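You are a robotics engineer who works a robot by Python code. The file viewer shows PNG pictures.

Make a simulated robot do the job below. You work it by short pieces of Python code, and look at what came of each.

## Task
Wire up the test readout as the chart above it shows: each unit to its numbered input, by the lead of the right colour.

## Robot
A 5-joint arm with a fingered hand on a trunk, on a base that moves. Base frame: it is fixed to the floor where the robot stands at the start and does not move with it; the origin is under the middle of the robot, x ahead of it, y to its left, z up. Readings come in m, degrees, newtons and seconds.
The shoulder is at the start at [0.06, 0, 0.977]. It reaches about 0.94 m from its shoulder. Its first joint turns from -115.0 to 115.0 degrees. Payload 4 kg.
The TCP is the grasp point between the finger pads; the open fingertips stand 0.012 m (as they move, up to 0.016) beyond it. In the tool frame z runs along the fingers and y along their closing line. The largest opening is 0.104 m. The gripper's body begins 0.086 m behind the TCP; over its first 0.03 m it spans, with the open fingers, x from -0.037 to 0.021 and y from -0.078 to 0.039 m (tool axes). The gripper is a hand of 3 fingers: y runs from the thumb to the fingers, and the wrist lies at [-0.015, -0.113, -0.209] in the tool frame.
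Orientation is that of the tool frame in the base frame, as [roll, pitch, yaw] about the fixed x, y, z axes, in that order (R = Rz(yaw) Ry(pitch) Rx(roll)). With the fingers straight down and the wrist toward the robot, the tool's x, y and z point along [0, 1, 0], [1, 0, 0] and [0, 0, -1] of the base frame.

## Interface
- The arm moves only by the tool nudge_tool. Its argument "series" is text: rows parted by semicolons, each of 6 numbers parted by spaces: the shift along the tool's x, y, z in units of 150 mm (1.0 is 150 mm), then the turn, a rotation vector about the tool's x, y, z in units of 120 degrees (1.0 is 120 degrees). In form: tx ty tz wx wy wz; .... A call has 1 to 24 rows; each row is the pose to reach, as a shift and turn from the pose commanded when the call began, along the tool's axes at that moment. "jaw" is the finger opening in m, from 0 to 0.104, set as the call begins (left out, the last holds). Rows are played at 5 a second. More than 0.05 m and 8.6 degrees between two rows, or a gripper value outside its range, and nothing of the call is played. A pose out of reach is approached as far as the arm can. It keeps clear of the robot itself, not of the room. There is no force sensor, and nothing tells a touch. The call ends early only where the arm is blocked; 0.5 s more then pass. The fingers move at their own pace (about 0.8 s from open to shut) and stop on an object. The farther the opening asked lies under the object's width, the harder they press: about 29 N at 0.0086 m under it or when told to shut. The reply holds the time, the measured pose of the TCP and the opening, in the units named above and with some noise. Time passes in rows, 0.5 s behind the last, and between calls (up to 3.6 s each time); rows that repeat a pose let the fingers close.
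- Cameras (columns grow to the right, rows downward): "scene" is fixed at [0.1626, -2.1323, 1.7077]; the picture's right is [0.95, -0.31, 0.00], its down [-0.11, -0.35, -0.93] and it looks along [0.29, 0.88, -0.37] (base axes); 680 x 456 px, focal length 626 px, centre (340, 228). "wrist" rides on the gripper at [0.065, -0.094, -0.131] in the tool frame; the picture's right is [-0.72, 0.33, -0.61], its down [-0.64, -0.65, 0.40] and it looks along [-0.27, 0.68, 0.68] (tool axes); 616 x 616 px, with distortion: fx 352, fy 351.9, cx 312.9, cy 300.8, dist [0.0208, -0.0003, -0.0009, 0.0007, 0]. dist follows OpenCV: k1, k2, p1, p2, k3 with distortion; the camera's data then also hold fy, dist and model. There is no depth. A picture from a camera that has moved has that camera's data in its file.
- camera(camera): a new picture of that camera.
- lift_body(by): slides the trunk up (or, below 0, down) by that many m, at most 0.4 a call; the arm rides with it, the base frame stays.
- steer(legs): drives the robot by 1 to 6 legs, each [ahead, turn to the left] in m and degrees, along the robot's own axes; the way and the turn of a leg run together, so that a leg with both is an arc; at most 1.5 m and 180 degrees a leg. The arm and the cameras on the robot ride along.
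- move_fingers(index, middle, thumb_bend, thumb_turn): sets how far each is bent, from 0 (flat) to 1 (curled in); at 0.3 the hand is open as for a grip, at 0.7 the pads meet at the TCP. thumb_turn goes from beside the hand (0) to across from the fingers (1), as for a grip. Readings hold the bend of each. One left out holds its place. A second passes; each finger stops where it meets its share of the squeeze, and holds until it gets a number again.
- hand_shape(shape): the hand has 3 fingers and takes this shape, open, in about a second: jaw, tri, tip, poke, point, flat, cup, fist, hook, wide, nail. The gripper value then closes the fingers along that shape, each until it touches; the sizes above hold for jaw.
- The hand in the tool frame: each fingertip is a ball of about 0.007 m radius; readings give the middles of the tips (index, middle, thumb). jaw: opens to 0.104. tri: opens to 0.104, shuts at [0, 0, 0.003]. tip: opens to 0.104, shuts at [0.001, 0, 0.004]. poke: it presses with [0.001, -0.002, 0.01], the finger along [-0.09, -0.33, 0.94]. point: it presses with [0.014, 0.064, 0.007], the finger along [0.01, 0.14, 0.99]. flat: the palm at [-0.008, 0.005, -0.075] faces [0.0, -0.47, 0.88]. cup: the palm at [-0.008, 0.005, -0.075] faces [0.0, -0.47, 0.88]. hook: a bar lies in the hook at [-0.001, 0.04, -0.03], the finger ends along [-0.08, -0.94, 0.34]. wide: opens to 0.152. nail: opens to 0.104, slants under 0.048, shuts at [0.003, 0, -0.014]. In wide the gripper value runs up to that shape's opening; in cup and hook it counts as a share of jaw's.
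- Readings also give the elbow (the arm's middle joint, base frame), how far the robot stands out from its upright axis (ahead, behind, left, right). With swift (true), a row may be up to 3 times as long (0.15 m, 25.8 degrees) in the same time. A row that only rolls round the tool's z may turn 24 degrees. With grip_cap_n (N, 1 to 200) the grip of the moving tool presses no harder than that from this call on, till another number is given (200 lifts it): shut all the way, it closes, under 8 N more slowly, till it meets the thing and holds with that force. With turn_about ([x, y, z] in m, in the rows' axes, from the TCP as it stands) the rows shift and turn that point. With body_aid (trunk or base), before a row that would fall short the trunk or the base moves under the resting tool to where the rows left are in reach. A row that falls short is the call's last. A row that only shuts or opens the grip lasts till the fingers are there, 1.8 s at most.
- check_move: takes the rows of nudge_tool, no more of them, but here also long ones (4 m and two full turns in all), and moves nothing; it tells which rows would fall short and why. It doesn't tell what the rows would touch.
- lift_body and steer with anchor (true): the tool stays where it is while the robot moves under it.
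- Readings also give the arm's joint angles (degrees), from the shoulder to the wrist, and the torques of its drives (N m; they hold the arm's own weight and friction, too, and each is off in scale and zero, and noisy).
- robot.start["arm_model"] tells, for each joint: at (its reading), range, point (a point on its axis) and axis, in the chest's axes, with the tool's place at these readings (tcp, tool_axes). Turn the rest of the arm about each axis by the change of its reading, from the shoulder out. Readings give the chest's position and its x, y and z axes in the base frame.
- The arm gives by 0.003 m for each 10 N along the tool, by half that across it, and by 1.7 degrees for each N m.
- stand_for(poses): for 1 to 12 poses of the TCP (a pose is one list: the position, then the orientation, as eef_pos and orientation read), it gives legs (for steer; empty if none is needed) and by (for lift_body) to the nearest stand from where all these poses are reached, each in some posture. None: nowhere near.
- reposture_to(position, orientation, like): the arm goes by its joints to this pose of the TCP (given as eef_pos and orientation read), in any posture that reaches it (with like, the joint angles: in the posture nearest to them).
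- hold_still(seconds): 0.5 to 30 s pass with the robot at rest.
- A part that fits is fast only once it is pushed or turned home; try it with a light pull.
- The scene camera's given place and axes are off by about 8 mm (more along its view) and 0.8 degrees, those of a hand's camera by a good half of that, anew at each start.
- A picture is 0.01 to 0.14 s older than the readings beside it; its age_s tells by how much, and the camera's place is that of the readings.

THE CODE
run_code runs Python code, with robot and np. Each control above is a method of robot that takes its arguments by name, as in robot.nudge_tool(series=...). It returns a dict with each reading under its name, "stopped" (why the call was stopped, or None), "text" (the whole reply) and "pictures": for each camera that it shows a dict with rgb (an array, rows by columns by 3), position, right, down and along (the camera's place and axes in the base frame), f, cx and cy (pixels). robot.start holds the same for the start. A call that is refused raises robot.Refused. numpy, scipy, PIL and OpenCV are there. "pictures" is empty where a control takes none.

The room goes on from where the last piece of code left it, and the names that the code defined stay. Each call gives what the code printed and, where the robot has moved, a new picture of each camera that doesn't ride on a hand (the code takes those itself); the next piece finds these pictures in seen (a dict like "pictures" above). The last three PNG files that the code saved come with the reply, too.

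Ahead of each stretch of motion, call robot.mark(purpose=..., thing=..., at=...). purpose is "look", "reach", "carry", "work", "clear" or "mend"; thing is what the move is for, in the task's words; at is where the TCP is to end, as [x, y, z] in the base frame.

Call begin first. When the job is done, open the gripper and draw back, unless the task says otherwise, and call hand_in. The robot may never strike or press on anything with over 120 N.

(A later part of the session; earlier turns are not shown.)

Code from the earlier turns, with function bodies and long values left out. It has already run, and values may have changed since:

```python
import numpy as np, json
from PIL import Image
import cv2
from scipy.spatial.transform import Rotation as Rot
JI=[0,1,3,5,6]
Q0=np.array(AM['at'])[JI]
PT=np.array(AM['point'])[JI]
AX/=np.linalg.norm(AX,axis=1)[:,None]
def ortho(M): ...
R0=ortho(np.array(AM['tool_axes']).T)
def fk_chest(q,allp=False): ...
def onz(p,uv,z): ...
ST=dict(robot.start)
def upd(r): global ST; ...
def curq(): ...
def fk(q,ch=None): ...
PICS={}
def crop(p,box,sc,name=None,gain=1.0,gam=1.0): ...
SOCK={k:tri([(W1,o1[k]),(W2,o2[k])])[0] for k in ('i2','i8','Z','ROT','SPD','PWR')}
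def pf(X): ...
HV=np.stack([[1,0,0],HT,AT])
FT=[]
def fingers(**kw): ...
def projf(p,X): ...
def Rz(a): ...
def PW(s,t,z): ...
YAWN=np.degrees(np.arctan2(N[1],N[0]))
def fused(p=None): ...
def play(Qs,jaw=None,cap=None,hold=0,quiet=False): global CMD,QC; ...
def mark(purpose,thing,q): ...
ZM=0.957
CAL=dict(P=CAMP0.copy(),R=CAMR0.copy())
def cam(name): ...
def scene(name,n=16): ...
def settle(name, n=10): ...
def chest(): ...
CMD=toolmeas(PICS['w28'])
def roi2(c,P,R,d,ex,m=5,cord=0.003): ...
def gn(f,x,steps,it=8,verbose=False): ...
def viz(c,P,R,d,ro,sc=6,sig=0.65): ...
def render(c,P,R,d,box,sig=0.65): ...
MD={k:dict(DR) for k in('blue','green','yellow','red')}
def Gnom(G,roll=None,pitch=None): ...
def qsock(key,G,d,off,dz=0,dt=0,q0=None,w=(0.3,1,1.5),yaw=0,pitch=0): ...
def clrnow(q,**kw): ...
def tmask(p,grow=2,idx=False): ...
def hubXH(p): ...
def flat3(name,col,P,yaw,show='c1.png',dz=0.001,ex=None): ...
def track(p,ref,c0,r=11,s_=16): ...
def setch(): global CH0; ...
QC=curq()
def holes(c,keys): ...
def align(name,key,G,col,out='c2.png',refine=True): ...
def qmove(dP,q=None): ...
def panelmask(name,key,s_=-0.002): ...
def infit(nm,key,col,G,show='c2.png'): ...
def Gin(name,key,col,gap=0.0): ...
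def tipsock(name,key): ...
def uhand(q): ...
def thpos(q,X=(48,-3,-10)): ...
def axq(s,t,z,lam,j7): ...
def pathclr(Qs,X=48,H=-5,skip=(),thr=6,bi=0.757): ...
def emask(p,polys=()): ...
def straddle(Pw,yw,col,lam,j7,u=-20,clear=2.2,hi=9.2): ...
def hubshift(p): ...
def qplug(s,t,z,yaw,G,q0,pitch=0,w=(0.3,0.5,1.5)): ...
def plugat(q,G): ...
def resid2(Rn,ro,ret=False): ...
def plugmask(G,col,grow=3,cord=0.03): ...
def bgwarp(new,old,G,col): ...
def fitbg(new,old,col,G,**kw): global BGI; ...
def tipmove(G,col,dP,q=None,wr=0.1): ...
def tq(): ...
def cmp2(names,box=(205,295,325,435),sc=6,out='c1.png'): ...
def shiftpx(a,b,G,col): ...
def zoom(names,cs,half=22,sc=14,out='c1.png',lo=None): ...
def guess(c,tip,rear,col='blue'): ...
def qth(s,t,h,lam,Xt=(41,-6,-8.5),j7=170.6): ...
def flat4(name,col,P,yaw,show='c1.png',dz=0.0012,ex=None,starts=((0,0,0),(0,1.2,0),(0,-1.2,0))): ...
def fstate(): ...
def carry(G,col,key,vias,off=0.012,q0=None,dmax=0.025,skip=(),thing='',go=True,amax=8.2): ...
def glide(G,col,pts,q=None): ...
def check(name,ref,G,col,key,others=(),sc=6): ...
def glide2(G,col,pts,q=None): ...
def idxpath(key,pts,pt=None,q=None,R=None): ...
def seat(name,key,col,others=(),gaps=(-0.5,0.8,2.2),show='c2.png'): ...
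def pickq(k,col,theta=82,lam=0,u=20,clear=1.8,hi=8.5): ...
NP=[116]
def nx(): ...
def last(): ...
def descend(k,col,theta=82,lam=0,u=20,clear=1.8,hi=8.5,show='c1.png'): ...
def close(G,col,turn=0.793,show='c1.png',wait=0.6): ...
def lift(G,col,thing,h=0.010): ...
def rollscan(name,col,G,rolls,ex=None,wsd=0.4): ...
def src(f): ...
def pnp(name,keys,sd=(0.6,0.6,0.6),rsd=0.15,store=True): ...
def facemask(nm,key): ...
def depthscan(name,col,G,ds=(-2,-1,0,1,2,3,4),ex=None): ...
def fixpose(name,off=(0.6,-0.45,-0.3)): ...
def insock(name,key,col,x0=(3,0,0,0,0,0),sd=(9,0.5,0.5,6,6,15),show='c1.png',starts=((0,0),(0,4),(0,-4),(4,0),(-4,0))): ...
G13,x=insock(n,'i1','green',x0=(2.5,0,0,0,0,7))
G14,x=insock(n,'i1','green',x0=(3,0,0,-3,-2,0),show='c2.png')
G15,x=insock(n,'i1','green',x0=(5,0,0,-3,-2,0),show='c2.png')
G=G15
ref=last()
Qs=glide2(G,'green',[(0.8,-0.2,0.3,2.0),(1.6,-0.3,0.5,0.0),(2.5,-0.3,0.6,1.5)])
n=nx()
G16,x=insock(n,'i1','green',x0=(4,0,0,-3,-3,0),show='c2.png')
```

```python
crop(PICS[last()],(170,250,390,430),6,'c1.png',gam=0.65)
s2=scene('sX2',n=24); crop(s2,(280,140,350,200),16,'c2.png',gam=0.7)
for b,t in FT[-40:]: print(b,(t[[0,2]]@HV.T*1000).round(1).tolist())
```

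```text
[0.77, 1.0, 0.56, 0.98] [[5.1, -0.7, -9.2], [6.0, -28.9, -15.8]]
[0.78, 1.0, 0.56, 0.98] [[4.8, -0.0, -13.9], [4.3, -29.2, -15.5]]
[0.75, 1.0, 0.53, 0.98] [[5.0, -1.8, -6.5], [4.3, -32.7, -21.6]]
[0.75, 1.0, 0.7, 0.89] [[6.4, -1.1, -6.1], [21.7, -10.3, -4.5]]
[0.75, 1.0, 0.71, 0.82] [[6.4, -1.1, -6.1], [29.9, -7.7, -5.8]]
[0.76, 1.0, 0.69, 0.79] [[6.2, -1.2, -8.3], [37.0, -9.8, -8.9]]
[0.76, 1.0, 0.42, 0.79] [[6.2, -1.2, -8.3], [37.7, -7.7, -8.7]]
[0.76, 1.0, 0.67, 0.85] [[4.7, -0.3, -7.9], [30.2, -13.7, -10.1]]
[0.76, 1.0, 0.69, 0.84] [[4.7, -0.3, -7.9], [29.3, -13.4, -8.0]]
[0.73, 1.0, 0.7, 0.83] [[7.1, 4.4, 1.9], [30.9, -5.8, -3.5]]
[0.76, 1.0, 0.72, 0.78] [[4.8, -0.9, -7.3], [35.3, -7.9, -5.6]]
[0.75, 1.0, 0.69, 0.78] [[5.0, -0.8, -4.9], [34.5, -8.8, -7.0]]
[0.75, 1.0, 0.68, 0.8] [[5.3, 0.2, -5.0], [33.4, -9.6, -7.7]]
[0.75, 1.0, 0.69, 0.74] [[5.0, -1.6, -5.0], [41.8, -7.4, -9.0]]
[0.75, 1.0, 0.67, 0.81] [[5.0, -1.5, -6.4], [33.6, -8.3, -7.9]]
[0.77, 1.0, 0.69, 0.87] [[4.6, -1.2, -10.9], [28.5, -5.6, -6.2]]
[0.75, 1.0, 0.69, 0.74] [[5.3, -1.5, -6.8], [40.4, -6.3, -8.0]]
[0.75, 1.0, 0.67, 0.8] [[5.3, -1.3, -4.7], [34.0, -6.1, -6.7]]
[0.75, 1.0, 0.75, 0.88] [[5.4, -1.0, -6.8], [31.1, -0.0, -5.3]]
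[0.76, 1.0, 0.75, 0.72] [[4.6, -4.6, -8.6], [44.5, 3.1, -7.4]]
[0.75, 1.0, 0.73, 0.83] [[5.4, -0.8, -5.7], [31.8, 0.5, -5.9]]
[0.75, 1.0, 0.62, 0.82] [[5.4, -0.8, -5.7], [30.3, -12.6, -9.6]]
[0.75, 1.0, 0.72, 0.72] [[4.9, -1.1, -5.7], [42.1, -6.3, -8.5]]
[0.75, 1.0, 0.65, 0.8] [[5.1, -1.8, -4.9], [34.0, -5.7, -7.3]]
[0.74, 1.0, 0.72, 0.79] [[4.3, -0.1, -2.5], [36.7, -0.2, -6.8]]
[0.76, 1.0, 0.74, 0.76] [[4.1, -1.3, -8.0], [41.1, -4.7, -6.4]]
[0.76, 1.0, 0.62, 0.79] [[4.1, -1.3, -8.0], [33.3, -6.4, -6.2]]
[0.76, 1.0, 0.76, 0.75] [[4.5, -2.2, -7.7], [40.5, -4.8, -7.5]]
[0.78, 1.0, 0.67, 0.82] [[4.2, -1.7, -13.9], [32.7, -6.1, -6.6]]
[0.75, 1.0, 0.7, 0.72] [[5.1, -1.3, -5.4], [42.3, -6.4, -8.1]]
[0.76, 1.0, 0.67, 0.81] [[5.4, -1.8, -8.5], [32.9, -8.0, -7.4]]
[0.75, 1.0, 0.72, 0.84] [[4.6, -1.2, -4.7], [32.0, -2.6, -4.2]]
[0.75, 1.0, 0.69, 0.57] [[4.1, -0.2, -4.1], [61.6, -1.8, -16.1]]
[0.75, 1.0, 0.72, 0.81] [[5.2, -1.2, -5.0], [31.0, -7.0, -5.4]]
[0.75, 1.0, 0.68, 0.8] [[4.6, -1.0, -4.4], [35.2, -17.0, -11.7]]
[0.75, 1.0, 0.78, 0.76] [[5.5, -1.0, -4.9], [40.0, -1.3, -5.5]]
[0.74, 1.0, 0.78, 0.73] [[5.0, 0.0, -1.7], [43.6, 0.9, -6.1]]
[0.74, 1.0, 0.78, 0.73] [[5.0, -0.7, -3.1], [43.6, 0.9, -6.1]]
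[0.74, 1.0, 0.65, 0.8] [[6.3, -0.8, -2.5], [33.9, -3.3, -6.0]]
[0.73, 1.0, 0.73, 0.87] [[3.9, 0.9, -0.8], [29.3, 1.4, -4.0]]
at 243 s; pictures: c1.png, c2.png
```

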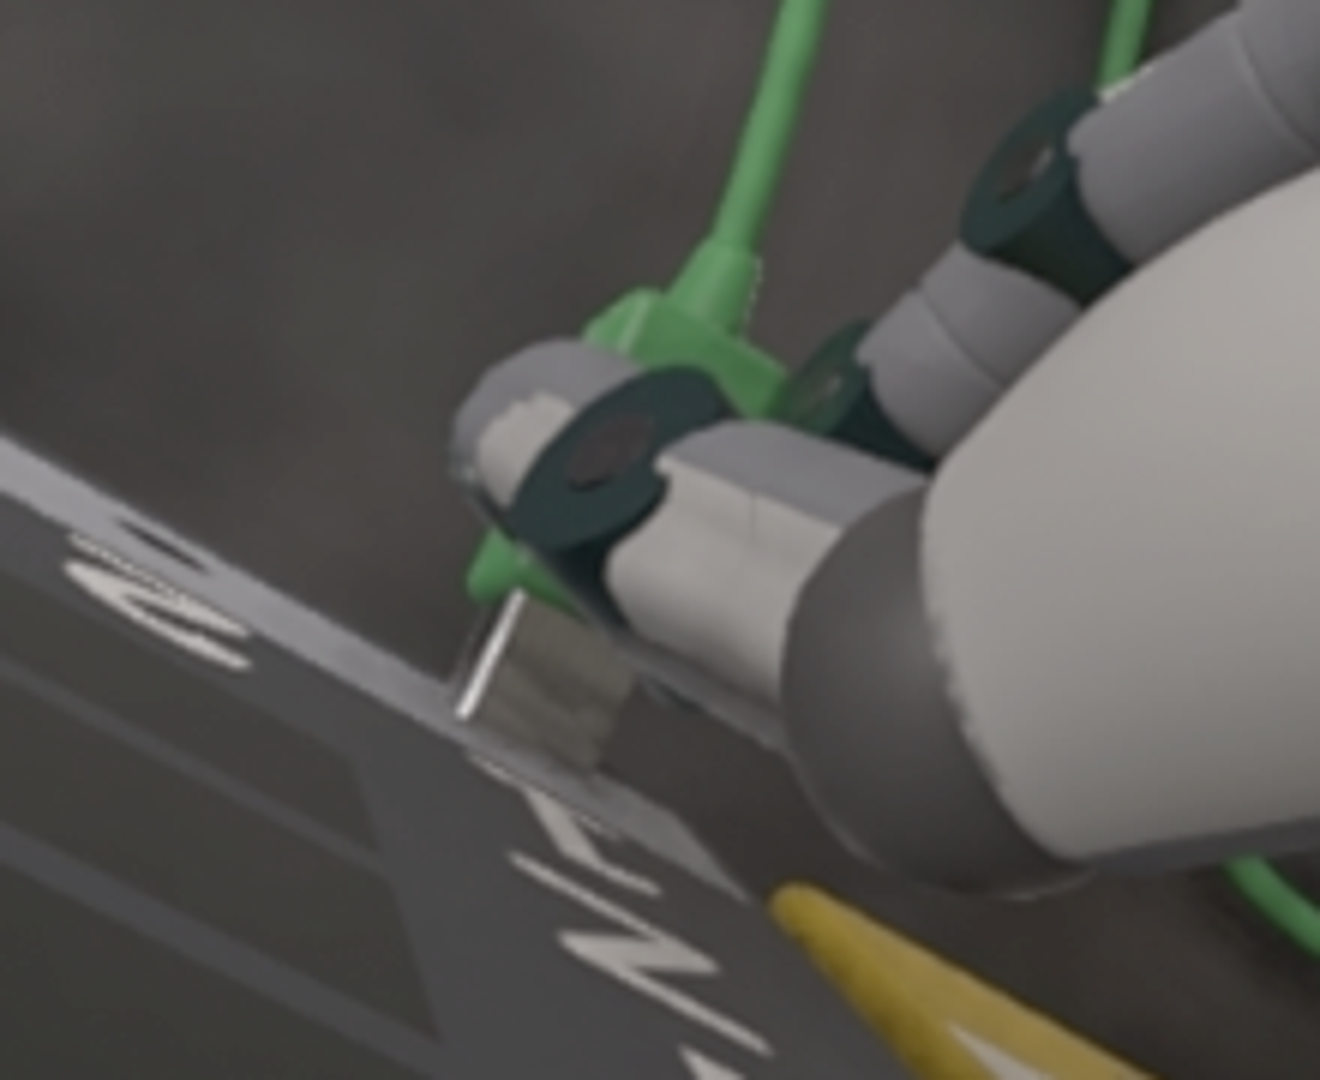

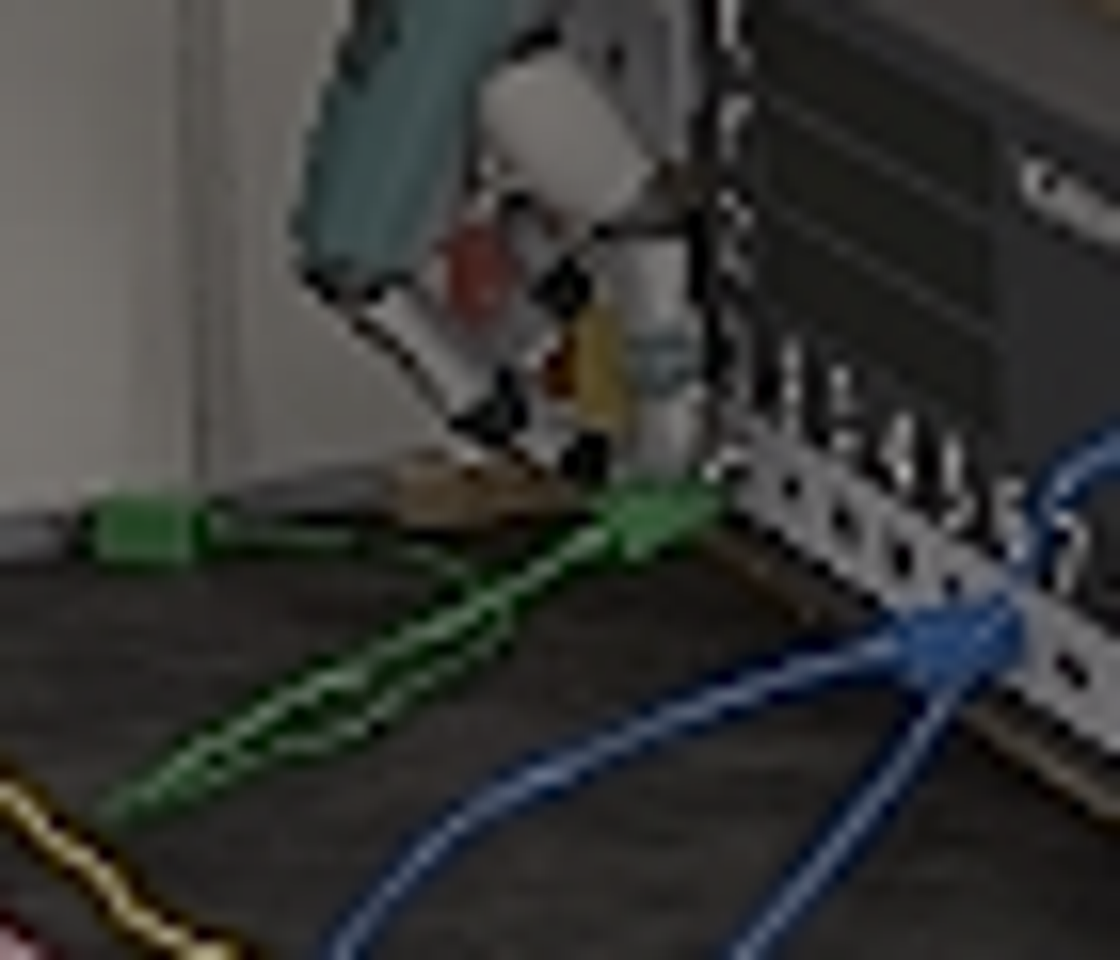

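```python
G=G16; ref=last(); Qs=glide(G,'green',[(-0.3,0,1.2),(-0.7,0,3),(-1.2,0,5)])
mark('mend','green lead plug, tipped in input 1',Qs[-1]); play(Qs); n=nx(); check(n,ref,G,'green','i1',[]); fixpose(n); G17,x=insock(n,'i1','green',x0=(3.8,0,0,-5,-15,2),sd=(9,.5,.5,6,20,15),show='c2.png')
```

```text
t 243.9 rows 3 stopped None | err mm [ 0.  -2.2 -0.2] deg [-0.04  0.16 -0.14] | q [ -17.1   58.9   57.2   67.2 -154.9] gap 0.0077
settled after 4
tq [ -0.66 -26.15  -9.    -0.62  -0.41] hub [24.7 -3.7] slip [[-1.8, 2.3], [0.8, 0.7]] ([0.72, 1.0, 0.75, 0.87], [[5.5, 2.9, 3.4], [26.7, 0.7, -2.7]])
tip-socket without slip [ 2.4 -0.6  5.6]
insock depth,t,z,roll,pitch,yaw [  3.    0.5   0.   -4.6 -11.4   1.9] rms 16.44 [(1812, [3.4, 0.4, 0.0, -5.6, -8.2, 2.3]), (2988, [3.2, 0.6, 0.0, -3.5, -9.3, 2.4])]
theta 80.3 nose down -14.6 left side down 3.7 front XHD [16.2 -9.6  7.4] index [-9.2 12.2  7.3] thumb [-9.  -9.4 12.2]
at 244 s; pictures: scene, c1.png, c2.png
```

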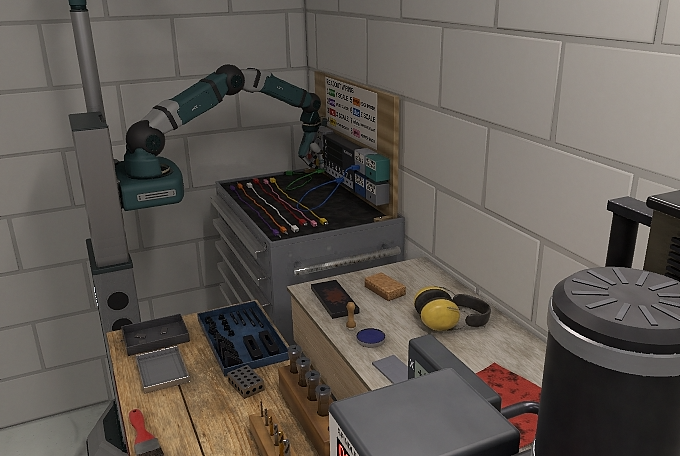

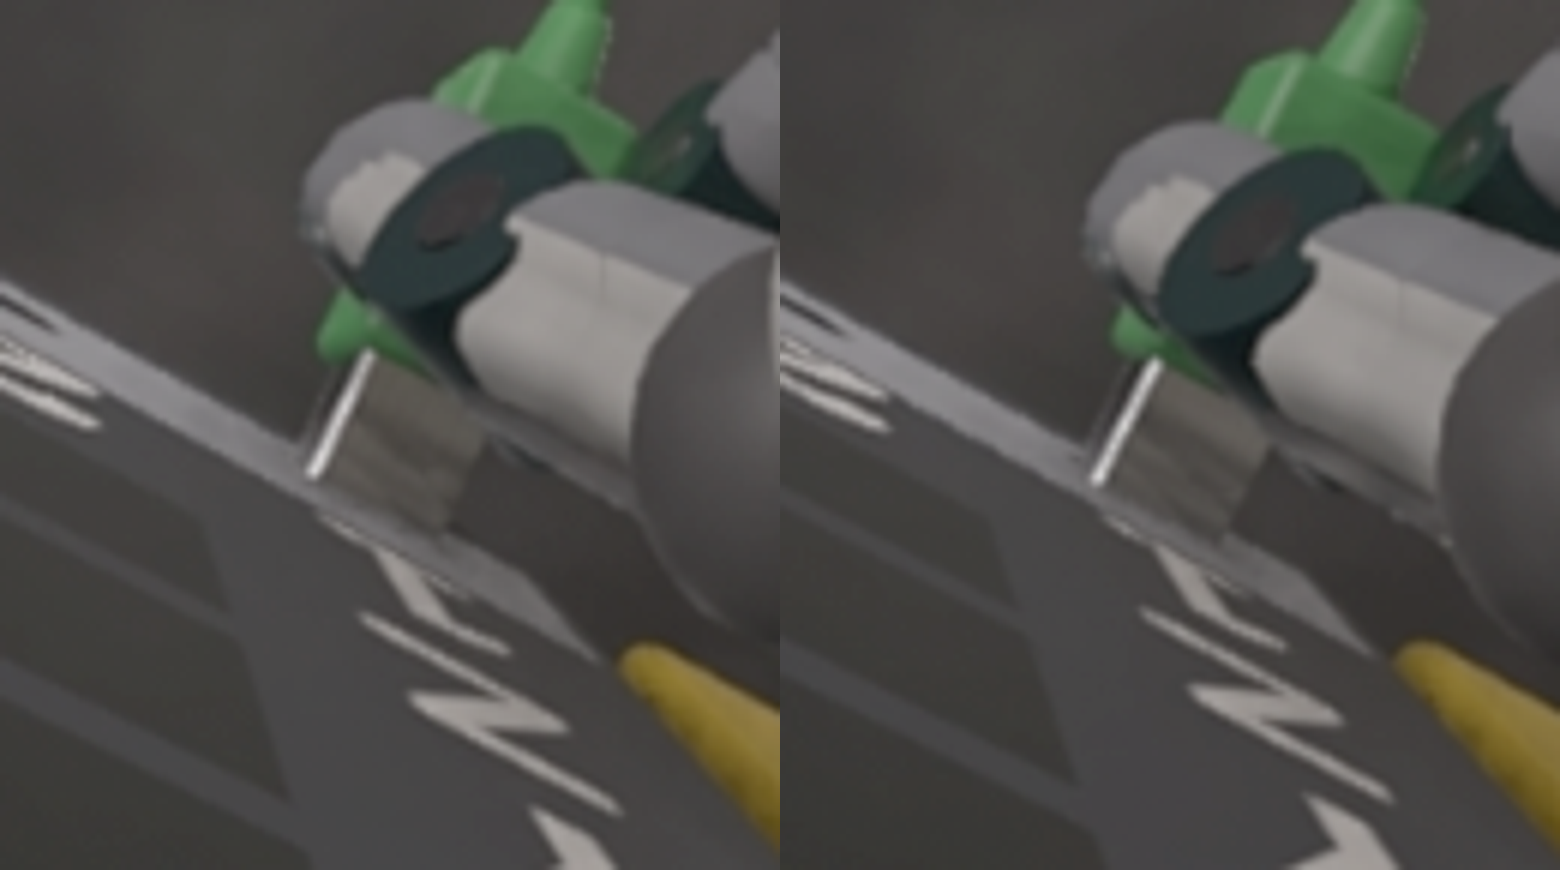

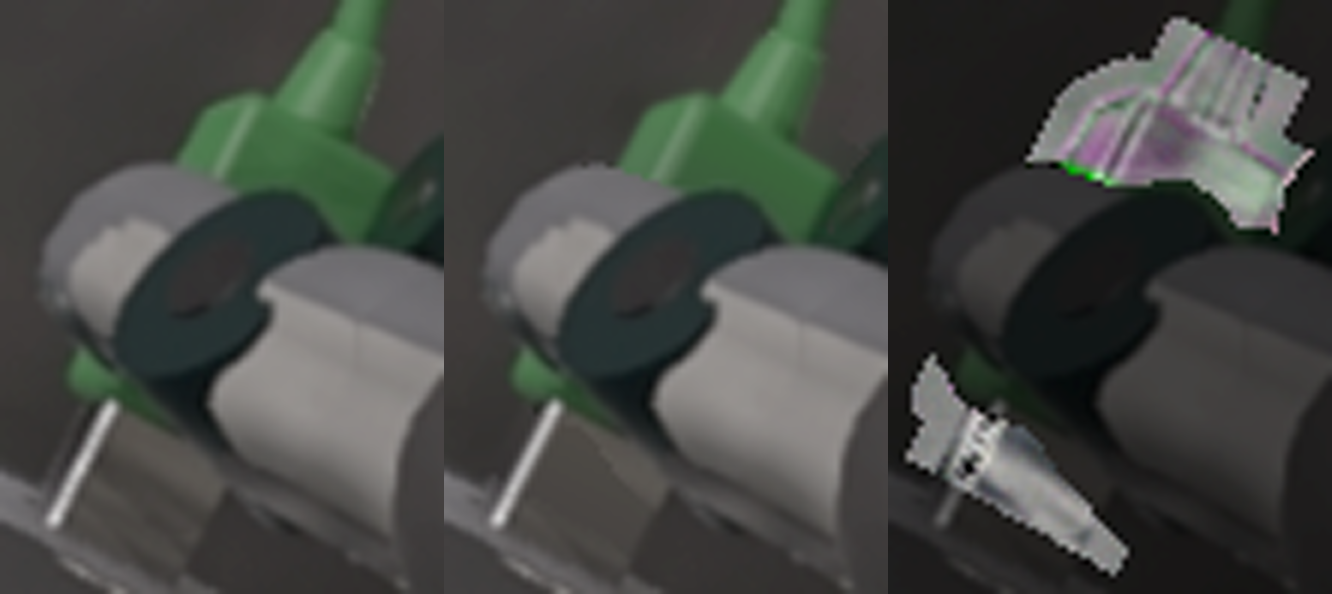

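```python
ref=last(); fingers(thumb_bend=0.75,thumb_turn=0.68); n=nx(); p=settle(n); print(tq(),hubXH(p)); cmp2([ref,n],box=(175,270,345,435),sc=4.5)
s2=scene('sX3',n=16); crop(s2,(280,140,350,200),12,'c2.png',gam=0.7)
```

```text
bend [0.74, 1.0, 0.75, 0.82] stopped None gap 0.0086 
 tips tool [[5.9, -1.3, -0.4], [-10.1, -7.4, -57.3], [28.8, -0.3, -1.9]] 
 XHD [[5.9, -0.8, -1.1], [-10.1, 28.6, -50.2], [28.8, 0.9, -1.7]]
settled after 8
[  1.04 -24.49  -7.33  -0.23  -0.2 ] [28.6 -1.3]
at 246 s; pictures: scene, c1.png, c2.png
```

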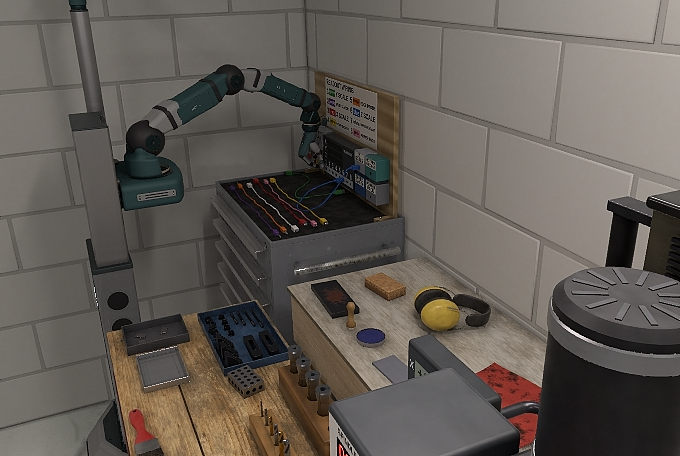

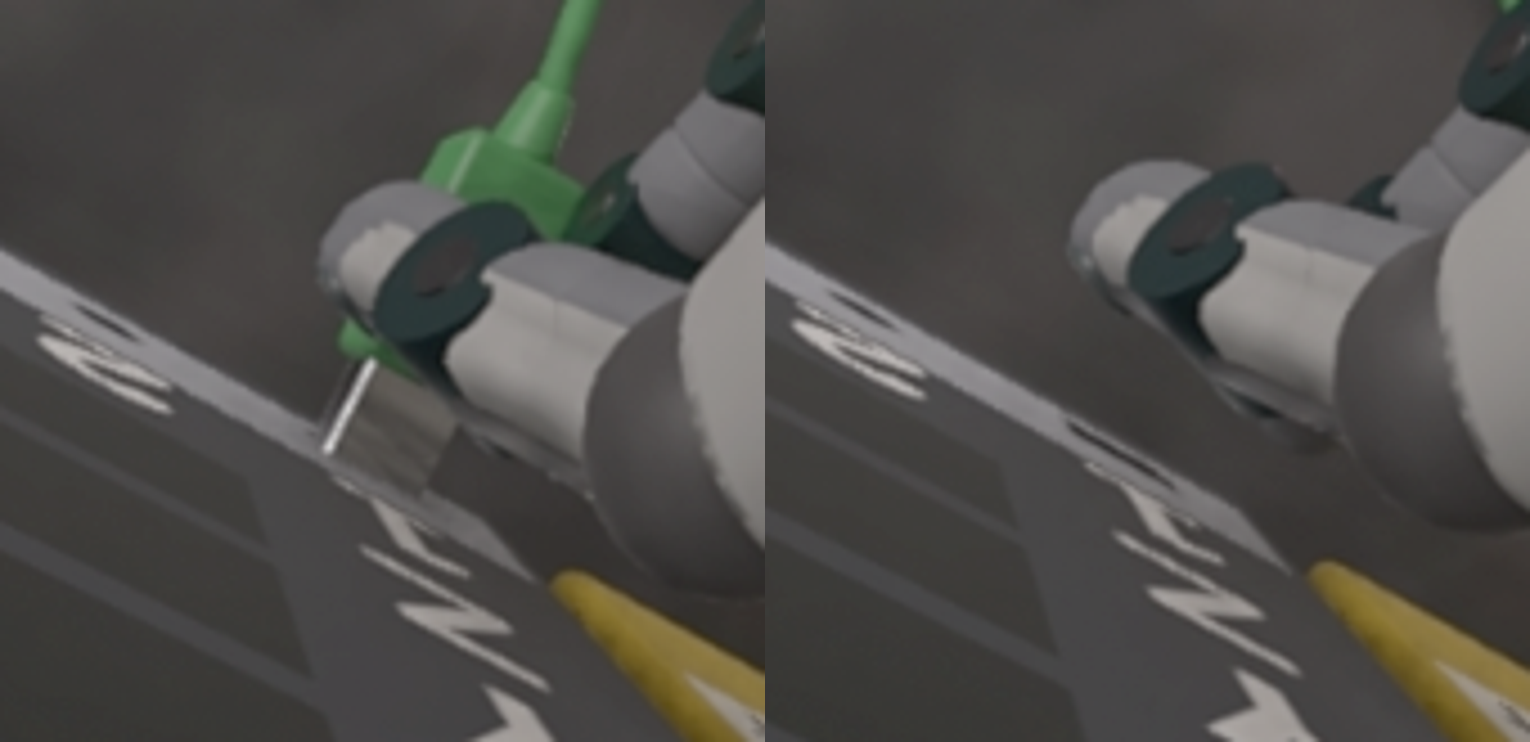

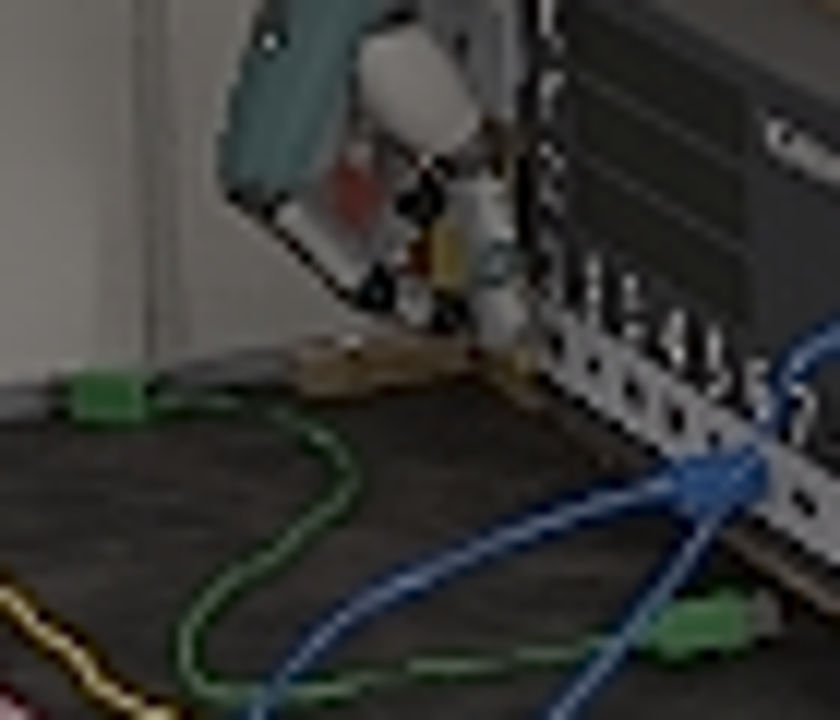

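```python
crop(PICS[last()],(0,0,616,616),1.6,'c1.png',gam=0.65)
crop(s2,(250,140,400,240),8,'c2.png',gam=0.7)
print(pf(onz(s2,np.array([280+700/12,140+622/12])-0.5,ZM+0.007)), pf(onz(s2,np.array([280+110/12,140+398/12])-0.5,ZM+0.007)))
```

```text
[ 0.0029 -0.1393  0.9669] [-0.0781  0.165   0.9669]
at 246 s; pictures: c1.png, c2.png
```

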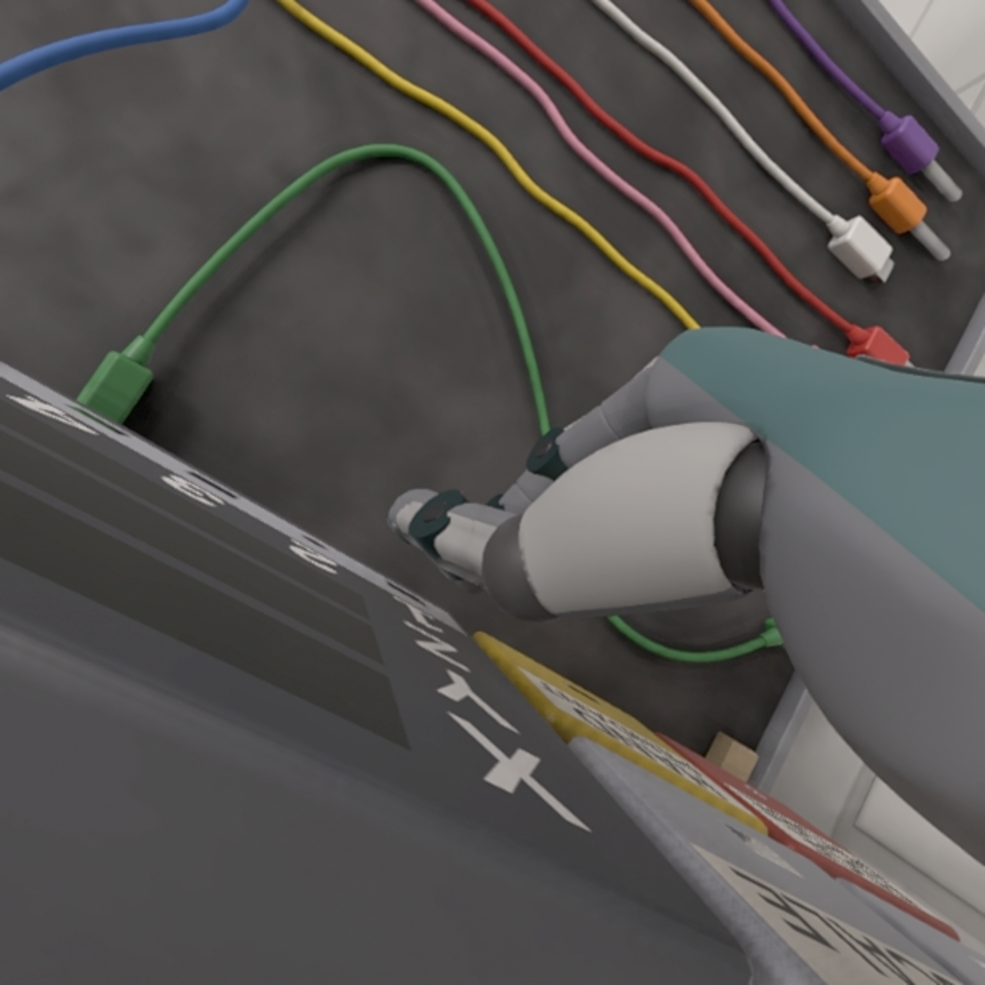

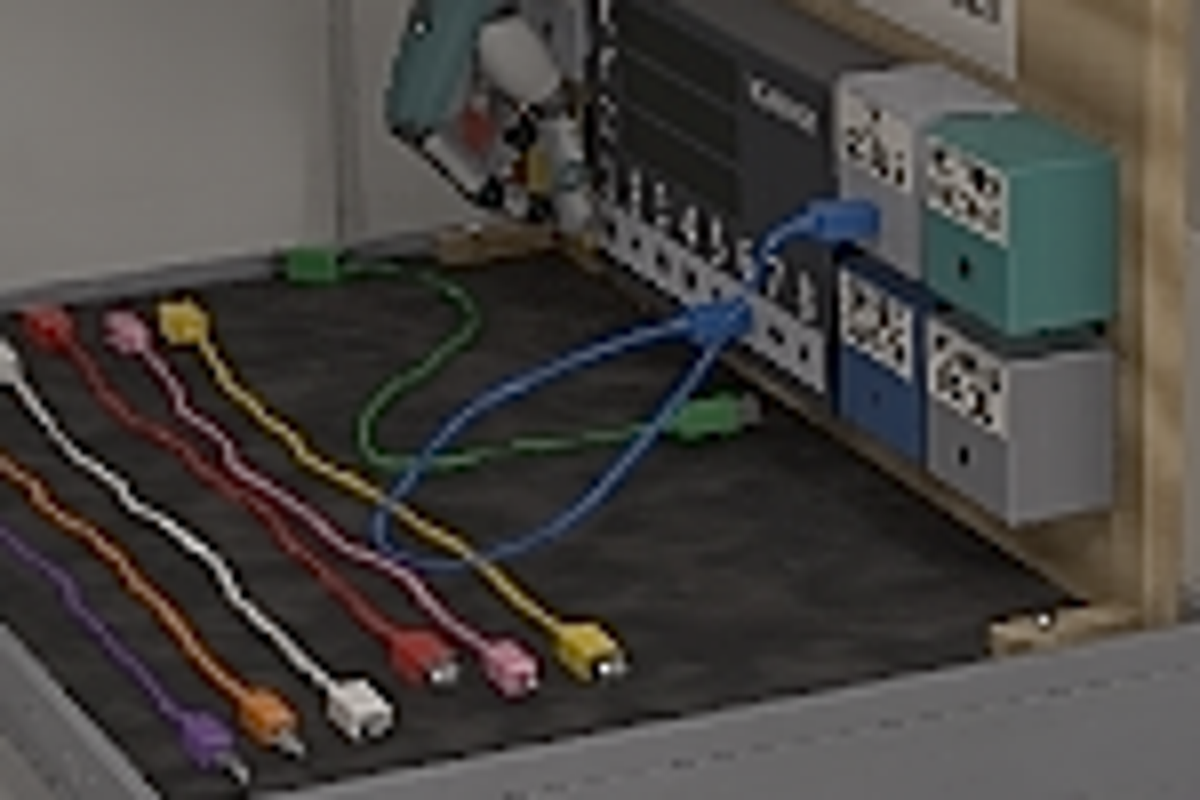

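```python
n=last(); fixpose(n); c=cam(n); print(pf(c['position']))
crop(PICS[n],(30,190,130,290),10,'c2.png',gam=0.6)
rear=onz(c,np.array([136/1.6,364/1.6]),ZM+0.008); b2=onz(c,np.array([165/1.6,318/1.6]),ZM+0.008); print(pf(rear),pf(b2))
u=(rear-b2)/np.linalg.norm(rear-b2); P0=rear+u*0.028; y0=np.degrees(np.arctan2(u[1],u[0])); print(pf(P0),y0-YAWN)
Qm=np.array([PW(pf(SOCK['i4'])[0],a,b) for a,b in((0,1.005),(-.2,1.005),(-.2,1.12),(0,1.12))]); M=np.zeros((616,616),np.uint8); cv2.fillPoly(M,[np.round(projf(c,Qm)).astype(np.int32)],1)
ims=[]
for roll in (0,90,30,-30):
    d=MD['green']; hz=(d['H']*abs(np.cos(np.radians(roll)))+d['W']*abs(np.sin(np.radians(roll))))/2+0.0012
    po=lambda x:(np.array([x[0]/1000,x[1]/1000,ZM+hz]),Rz(x[2])@Rot.from_euler('x',roll,degrees=True).as_matrix()); x=np.array([P0[0]*1000,P0[1]*1000,y0])
    for sig,m in((1.6,8),(0.7,6)):
        ro=roi2(c,*po(x),d,M,m=m); x,cost,sd=gn(lambda x:resid2(render(c,*po(x),d,ro['box'],sig),ro),x,[.2,.2,.6],it=10)
    print(roll,pf(po(x)[0]).round(4),x[2]-YAWN,np.sqrt(cost/ro['I'].size)); ims.append(cv2.resize(viz(c,*po(x),d,ro,sc=4),(1200,360)))
Image.fromarray(np.vstack(ims)).save('c1.png')
```

```text
[-0.0188 -0.0759  1.2014]
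[-0.0162 -0.1486  0.9679] [-0.0356 -0.1499  0.9679]
[ 0.0118 -0.1467  0.9679] 3.9345383058368624
0 [ 0.0108 -0.1454  0.9671] 7.291691050073793 13.598911372747088
90 [ 0.0111 -0.147   0.9692] 4.088594147943565 14.176528521653964
30 [ 0.0113 -0.1489  0.9704] 0.7048688900258391 14.14138793228868
-30 [ 0.0114 -0.1482  0.9704] 2.139474917257659 12.853759640475015
at 246 s; pictures: c2.png, c1.png
```

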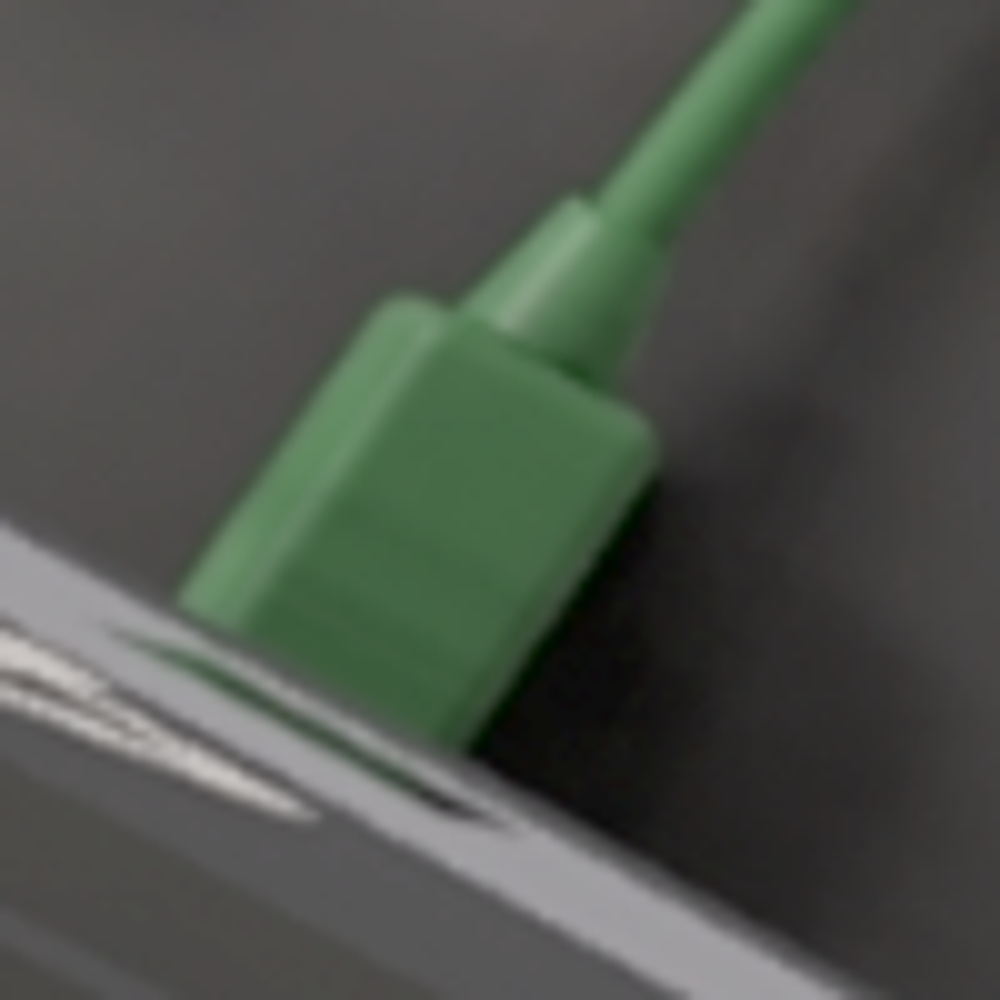

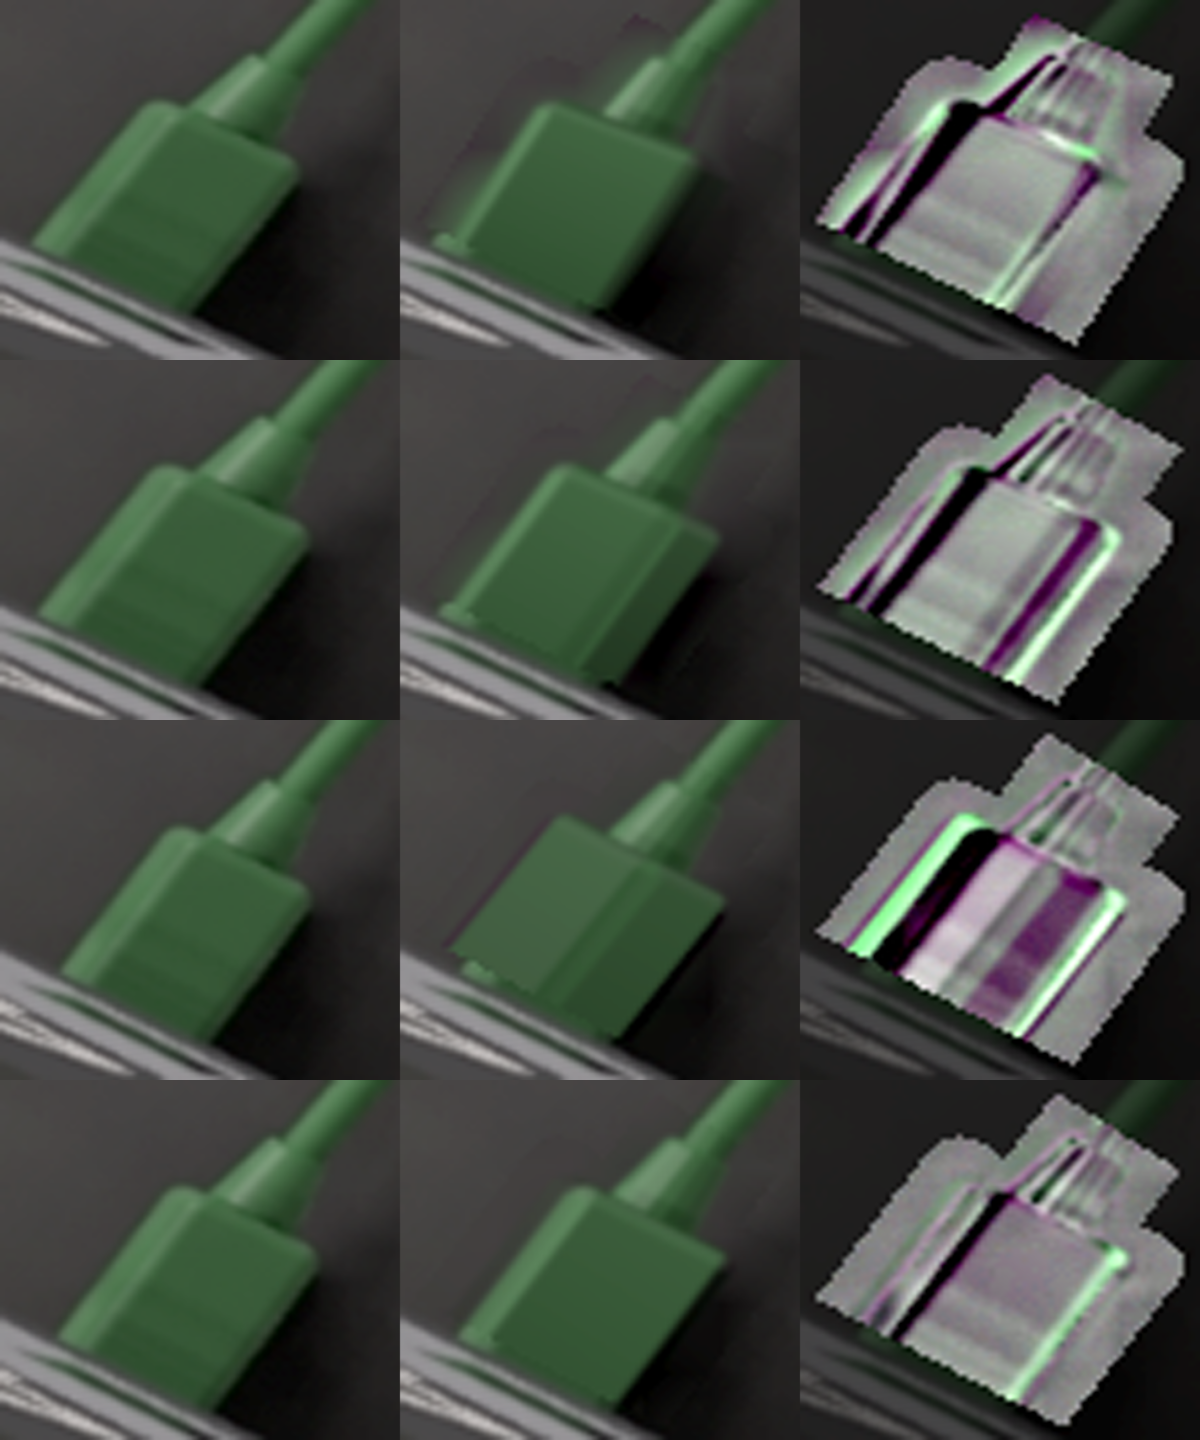

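```python
names=['w128','w%d'%(NP[0]-11)]; print(NP, names)
ims=[]
for k in range(128,NP[0]+1):
    nm='w%d'%k; c=cam(nm); uv=projf(c,PW(-0.075,0.16,ZM+0.008))[0]; print(nm,uv.round(),pf(c['position']).round(3))
ims=[np.array(crop(PICS['w128'],(430,390,530,490),6,gam=0.6)),np.array(crop(PICS['w133'],(516,480,616,580),6,gam=0.6))]
Image.fromarray(np.hstack(ims)).save('c1.png'); crop(s2,(278,165,315,185),30,'c2.png',gam=0.7)
```

```text
[142] ['w128', 'w131']
w128 [449. 488.] [-0.114 -0.23   1.322]
w129 [455. 471.] [-0.138 -0.235  1.31 ]
w130 [457. 466.] [-0.131 -0.233  1.311]
w131 [458. 467.] [-0.133 -0.234  1.311]
w132 [457. 475.] [-0.121 -0.24   1.312]
w133 [502. 550.] [-0.174 -0.274  1.256]
w134 [495. 542.] [-0.174 -0.274  1.266]
w135 [479. 444.] [-0.039 -0.08   1.192]
w136 [483. 432.] [-0.03  -0.078  1.192]
w137 [487. 425.] [-0.024 -0.078  1.192]
w138 [494. 389.] [-0.027 -0.074  1.196]
w139 [495. 386.] [-0.025 -0.073  1.196]
w140 [496. 389.] [-0.019 -0.075  1.196]
w141 [492. 389.] [-0.019 -0.076  1.2  ]
w142 [491. 389.] [-0.019 -0.076  1.201]
at 246 s; pictures: c1.png, c2.png
```

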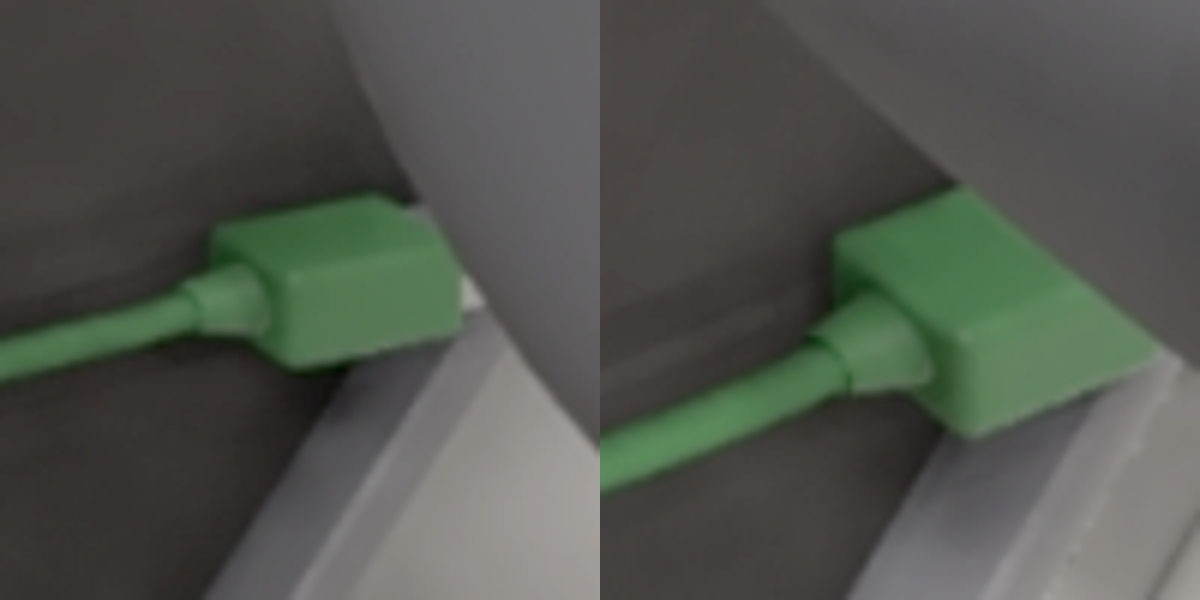

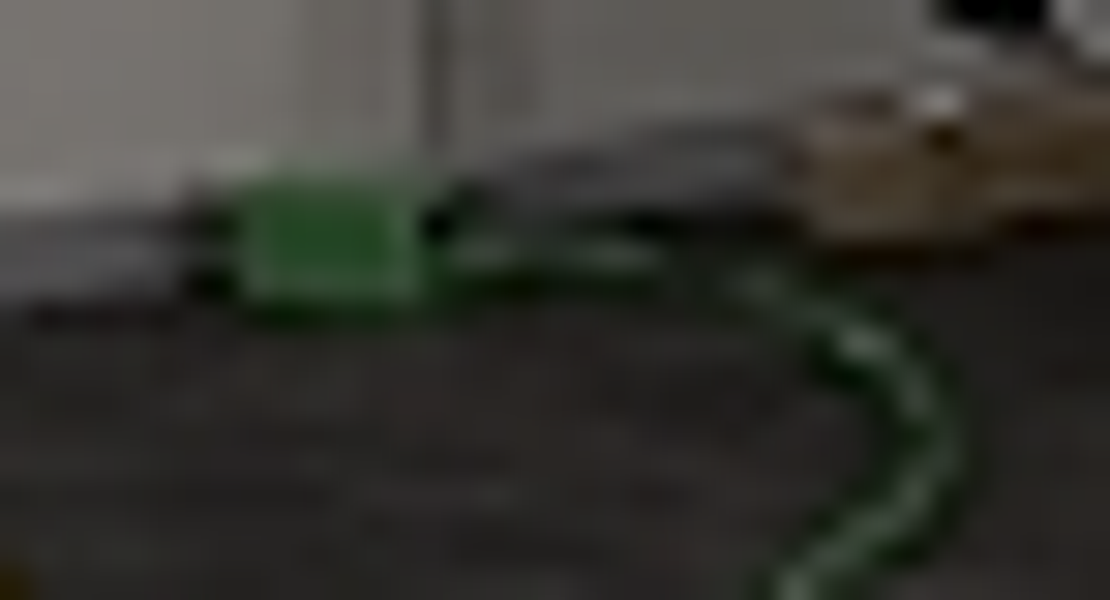

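```python
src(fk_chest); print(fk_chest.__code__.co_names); print(robot.start['arm_model'].keys() if isinstance(robot.start['arm_model'],dict) else robot.start['arm_model'])
print(robot.start['arm_model'])
print(fk(curq())[0], ST['eef_pos'])
import types
used=set()
def names_of(co):
    s=set(co.co_names)
    for k in co.co_consts:
        if isinstance(k,types.CodeType): s|=names_of(k)
    return s
for k_,v_ in list(globals().items()):
    if isinstance(v_,types.FunctionType) and v_.__globals__ is globals(): used|=names_of(v_.__code__)
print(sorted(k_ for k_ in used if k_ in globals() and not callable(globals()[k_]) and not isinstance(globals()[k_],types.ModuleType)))
```

```text
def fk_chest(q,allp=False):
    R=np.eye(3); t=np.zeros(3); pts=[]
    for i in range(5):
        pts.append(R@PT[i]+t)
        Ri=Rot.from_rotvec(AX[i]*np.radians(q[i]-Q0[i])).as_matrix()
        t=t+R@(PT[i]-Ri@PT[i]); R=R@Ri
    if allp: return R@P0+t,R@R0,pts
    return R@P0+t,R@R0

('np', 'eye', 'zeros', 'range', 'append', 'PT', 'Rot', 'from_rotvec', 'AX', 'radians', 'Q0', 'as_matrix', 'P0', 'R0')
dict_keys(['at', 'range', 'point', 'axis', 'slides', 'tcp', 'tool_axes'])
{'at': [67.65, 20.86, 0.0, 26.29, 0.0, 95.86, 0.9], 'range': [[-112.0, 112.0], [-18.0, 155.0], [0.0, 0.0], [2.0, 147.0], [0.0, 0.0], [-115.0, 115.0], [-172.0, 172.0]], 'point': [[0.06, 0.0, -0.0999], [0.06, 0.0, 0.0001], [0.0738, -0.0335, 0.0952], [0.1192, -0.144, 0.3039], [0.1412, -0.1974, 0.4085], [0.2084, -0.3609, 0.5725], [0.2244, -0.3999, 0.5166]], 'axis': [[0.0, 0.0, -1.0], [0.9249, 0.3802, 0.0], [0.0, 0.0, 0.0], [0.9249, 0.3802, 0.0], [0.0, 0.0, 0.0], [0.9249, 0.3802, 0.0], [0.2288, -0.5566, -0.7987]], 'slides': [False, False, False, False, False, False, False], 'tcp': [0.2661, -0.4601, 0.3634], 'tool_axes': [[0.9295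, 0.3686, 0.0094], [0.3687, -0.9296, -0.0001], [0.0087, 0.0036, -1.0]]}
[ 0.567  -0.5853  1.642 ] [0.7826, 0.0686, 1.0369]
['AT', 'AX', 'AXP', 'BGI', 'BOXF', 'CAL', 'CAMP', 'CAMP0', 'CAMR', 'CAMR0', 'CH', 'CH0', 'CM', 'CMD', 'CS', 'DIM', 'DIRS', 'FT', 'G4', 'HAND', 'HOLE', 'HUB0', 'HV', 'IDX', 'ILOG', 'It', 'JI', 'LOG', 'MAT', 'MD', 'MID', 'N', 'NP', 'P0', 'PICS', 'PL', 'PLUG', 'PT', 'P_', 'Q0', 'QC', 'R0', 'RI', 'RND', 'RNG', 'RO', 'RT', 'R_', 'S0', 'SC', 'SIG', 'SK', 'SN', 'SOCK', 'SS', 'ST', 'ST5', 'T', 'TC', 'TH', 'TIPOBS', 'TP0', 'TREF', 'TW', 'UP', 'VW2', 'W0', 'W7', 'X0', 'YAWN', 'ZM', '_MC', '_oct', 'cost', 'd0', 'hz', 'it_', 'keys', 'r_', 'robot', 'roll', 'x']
at 246 s; pictures: none, as the robot has not moved
```

```python
print(type(CAL),CAL if not isinstance(CAL,(list,dict)) else (list(CAL)[:3] if isinstance(CAL,dict) else len(CAL)))
print(PT,AX,Q0,R0)
P0=np.array(robot.start['arm_model']['tcp'],float); E=[]
for nm,p_ in PICS.items():
    if 'st' in p_ and nm.startswith('w'):
        st_=p_['st']; ch_=(np.array(st_['chest position']),ortho(np.array(st_['chest axes']).T)); Pf_,Rf_=fk(np.array(st_['joint angles'])[JI],ch_); E.append(Rf_.T@(np.array(st_['eef_pos'])-Pf_))
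E=np.array(E)*1000; print(len(E),E.mean(0).round(2),E.std(0).round(2))
print('CMD vs fk(QC), tool frame',(CMD[1].T@(CMD[0]-fk(QC)[0])*1000).round(2))
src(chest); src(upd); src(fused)
```

```text
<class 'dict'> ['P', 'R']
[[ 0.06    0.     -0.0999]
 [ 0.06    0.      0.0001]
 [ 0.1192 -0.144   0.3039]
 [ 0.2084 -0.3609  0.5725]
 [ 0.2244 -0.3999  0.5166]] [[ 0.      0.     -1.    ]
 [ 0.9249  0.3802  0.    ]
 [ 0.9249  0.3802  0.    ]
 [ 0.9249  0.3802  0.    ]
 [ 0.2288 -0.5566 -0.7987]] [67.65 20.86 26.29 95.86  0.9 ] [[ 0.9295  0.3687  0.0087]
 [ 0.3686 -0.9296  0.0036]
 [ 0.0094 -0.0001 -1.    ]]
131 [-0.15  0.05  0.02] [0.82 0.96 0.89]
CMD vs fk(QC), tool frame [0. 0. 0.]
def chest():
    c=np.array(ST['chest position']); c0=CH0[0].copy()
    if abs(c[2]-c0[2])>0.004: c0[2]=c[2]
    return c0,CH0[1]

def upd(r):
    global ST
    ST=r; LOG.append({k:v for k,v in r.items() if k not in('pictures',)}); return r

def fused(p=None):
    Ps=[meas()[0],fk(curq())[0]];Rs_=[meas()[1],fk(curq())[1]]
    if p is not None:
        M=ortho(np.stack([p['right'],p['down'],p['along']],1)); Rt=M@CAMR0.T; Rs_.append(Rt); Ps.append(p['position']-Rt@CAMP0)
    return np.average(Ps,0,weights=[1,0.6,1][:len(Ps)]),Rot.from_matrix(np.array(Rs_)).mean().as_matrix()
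at 246 s; pictures: none, as the robot has not moved
```

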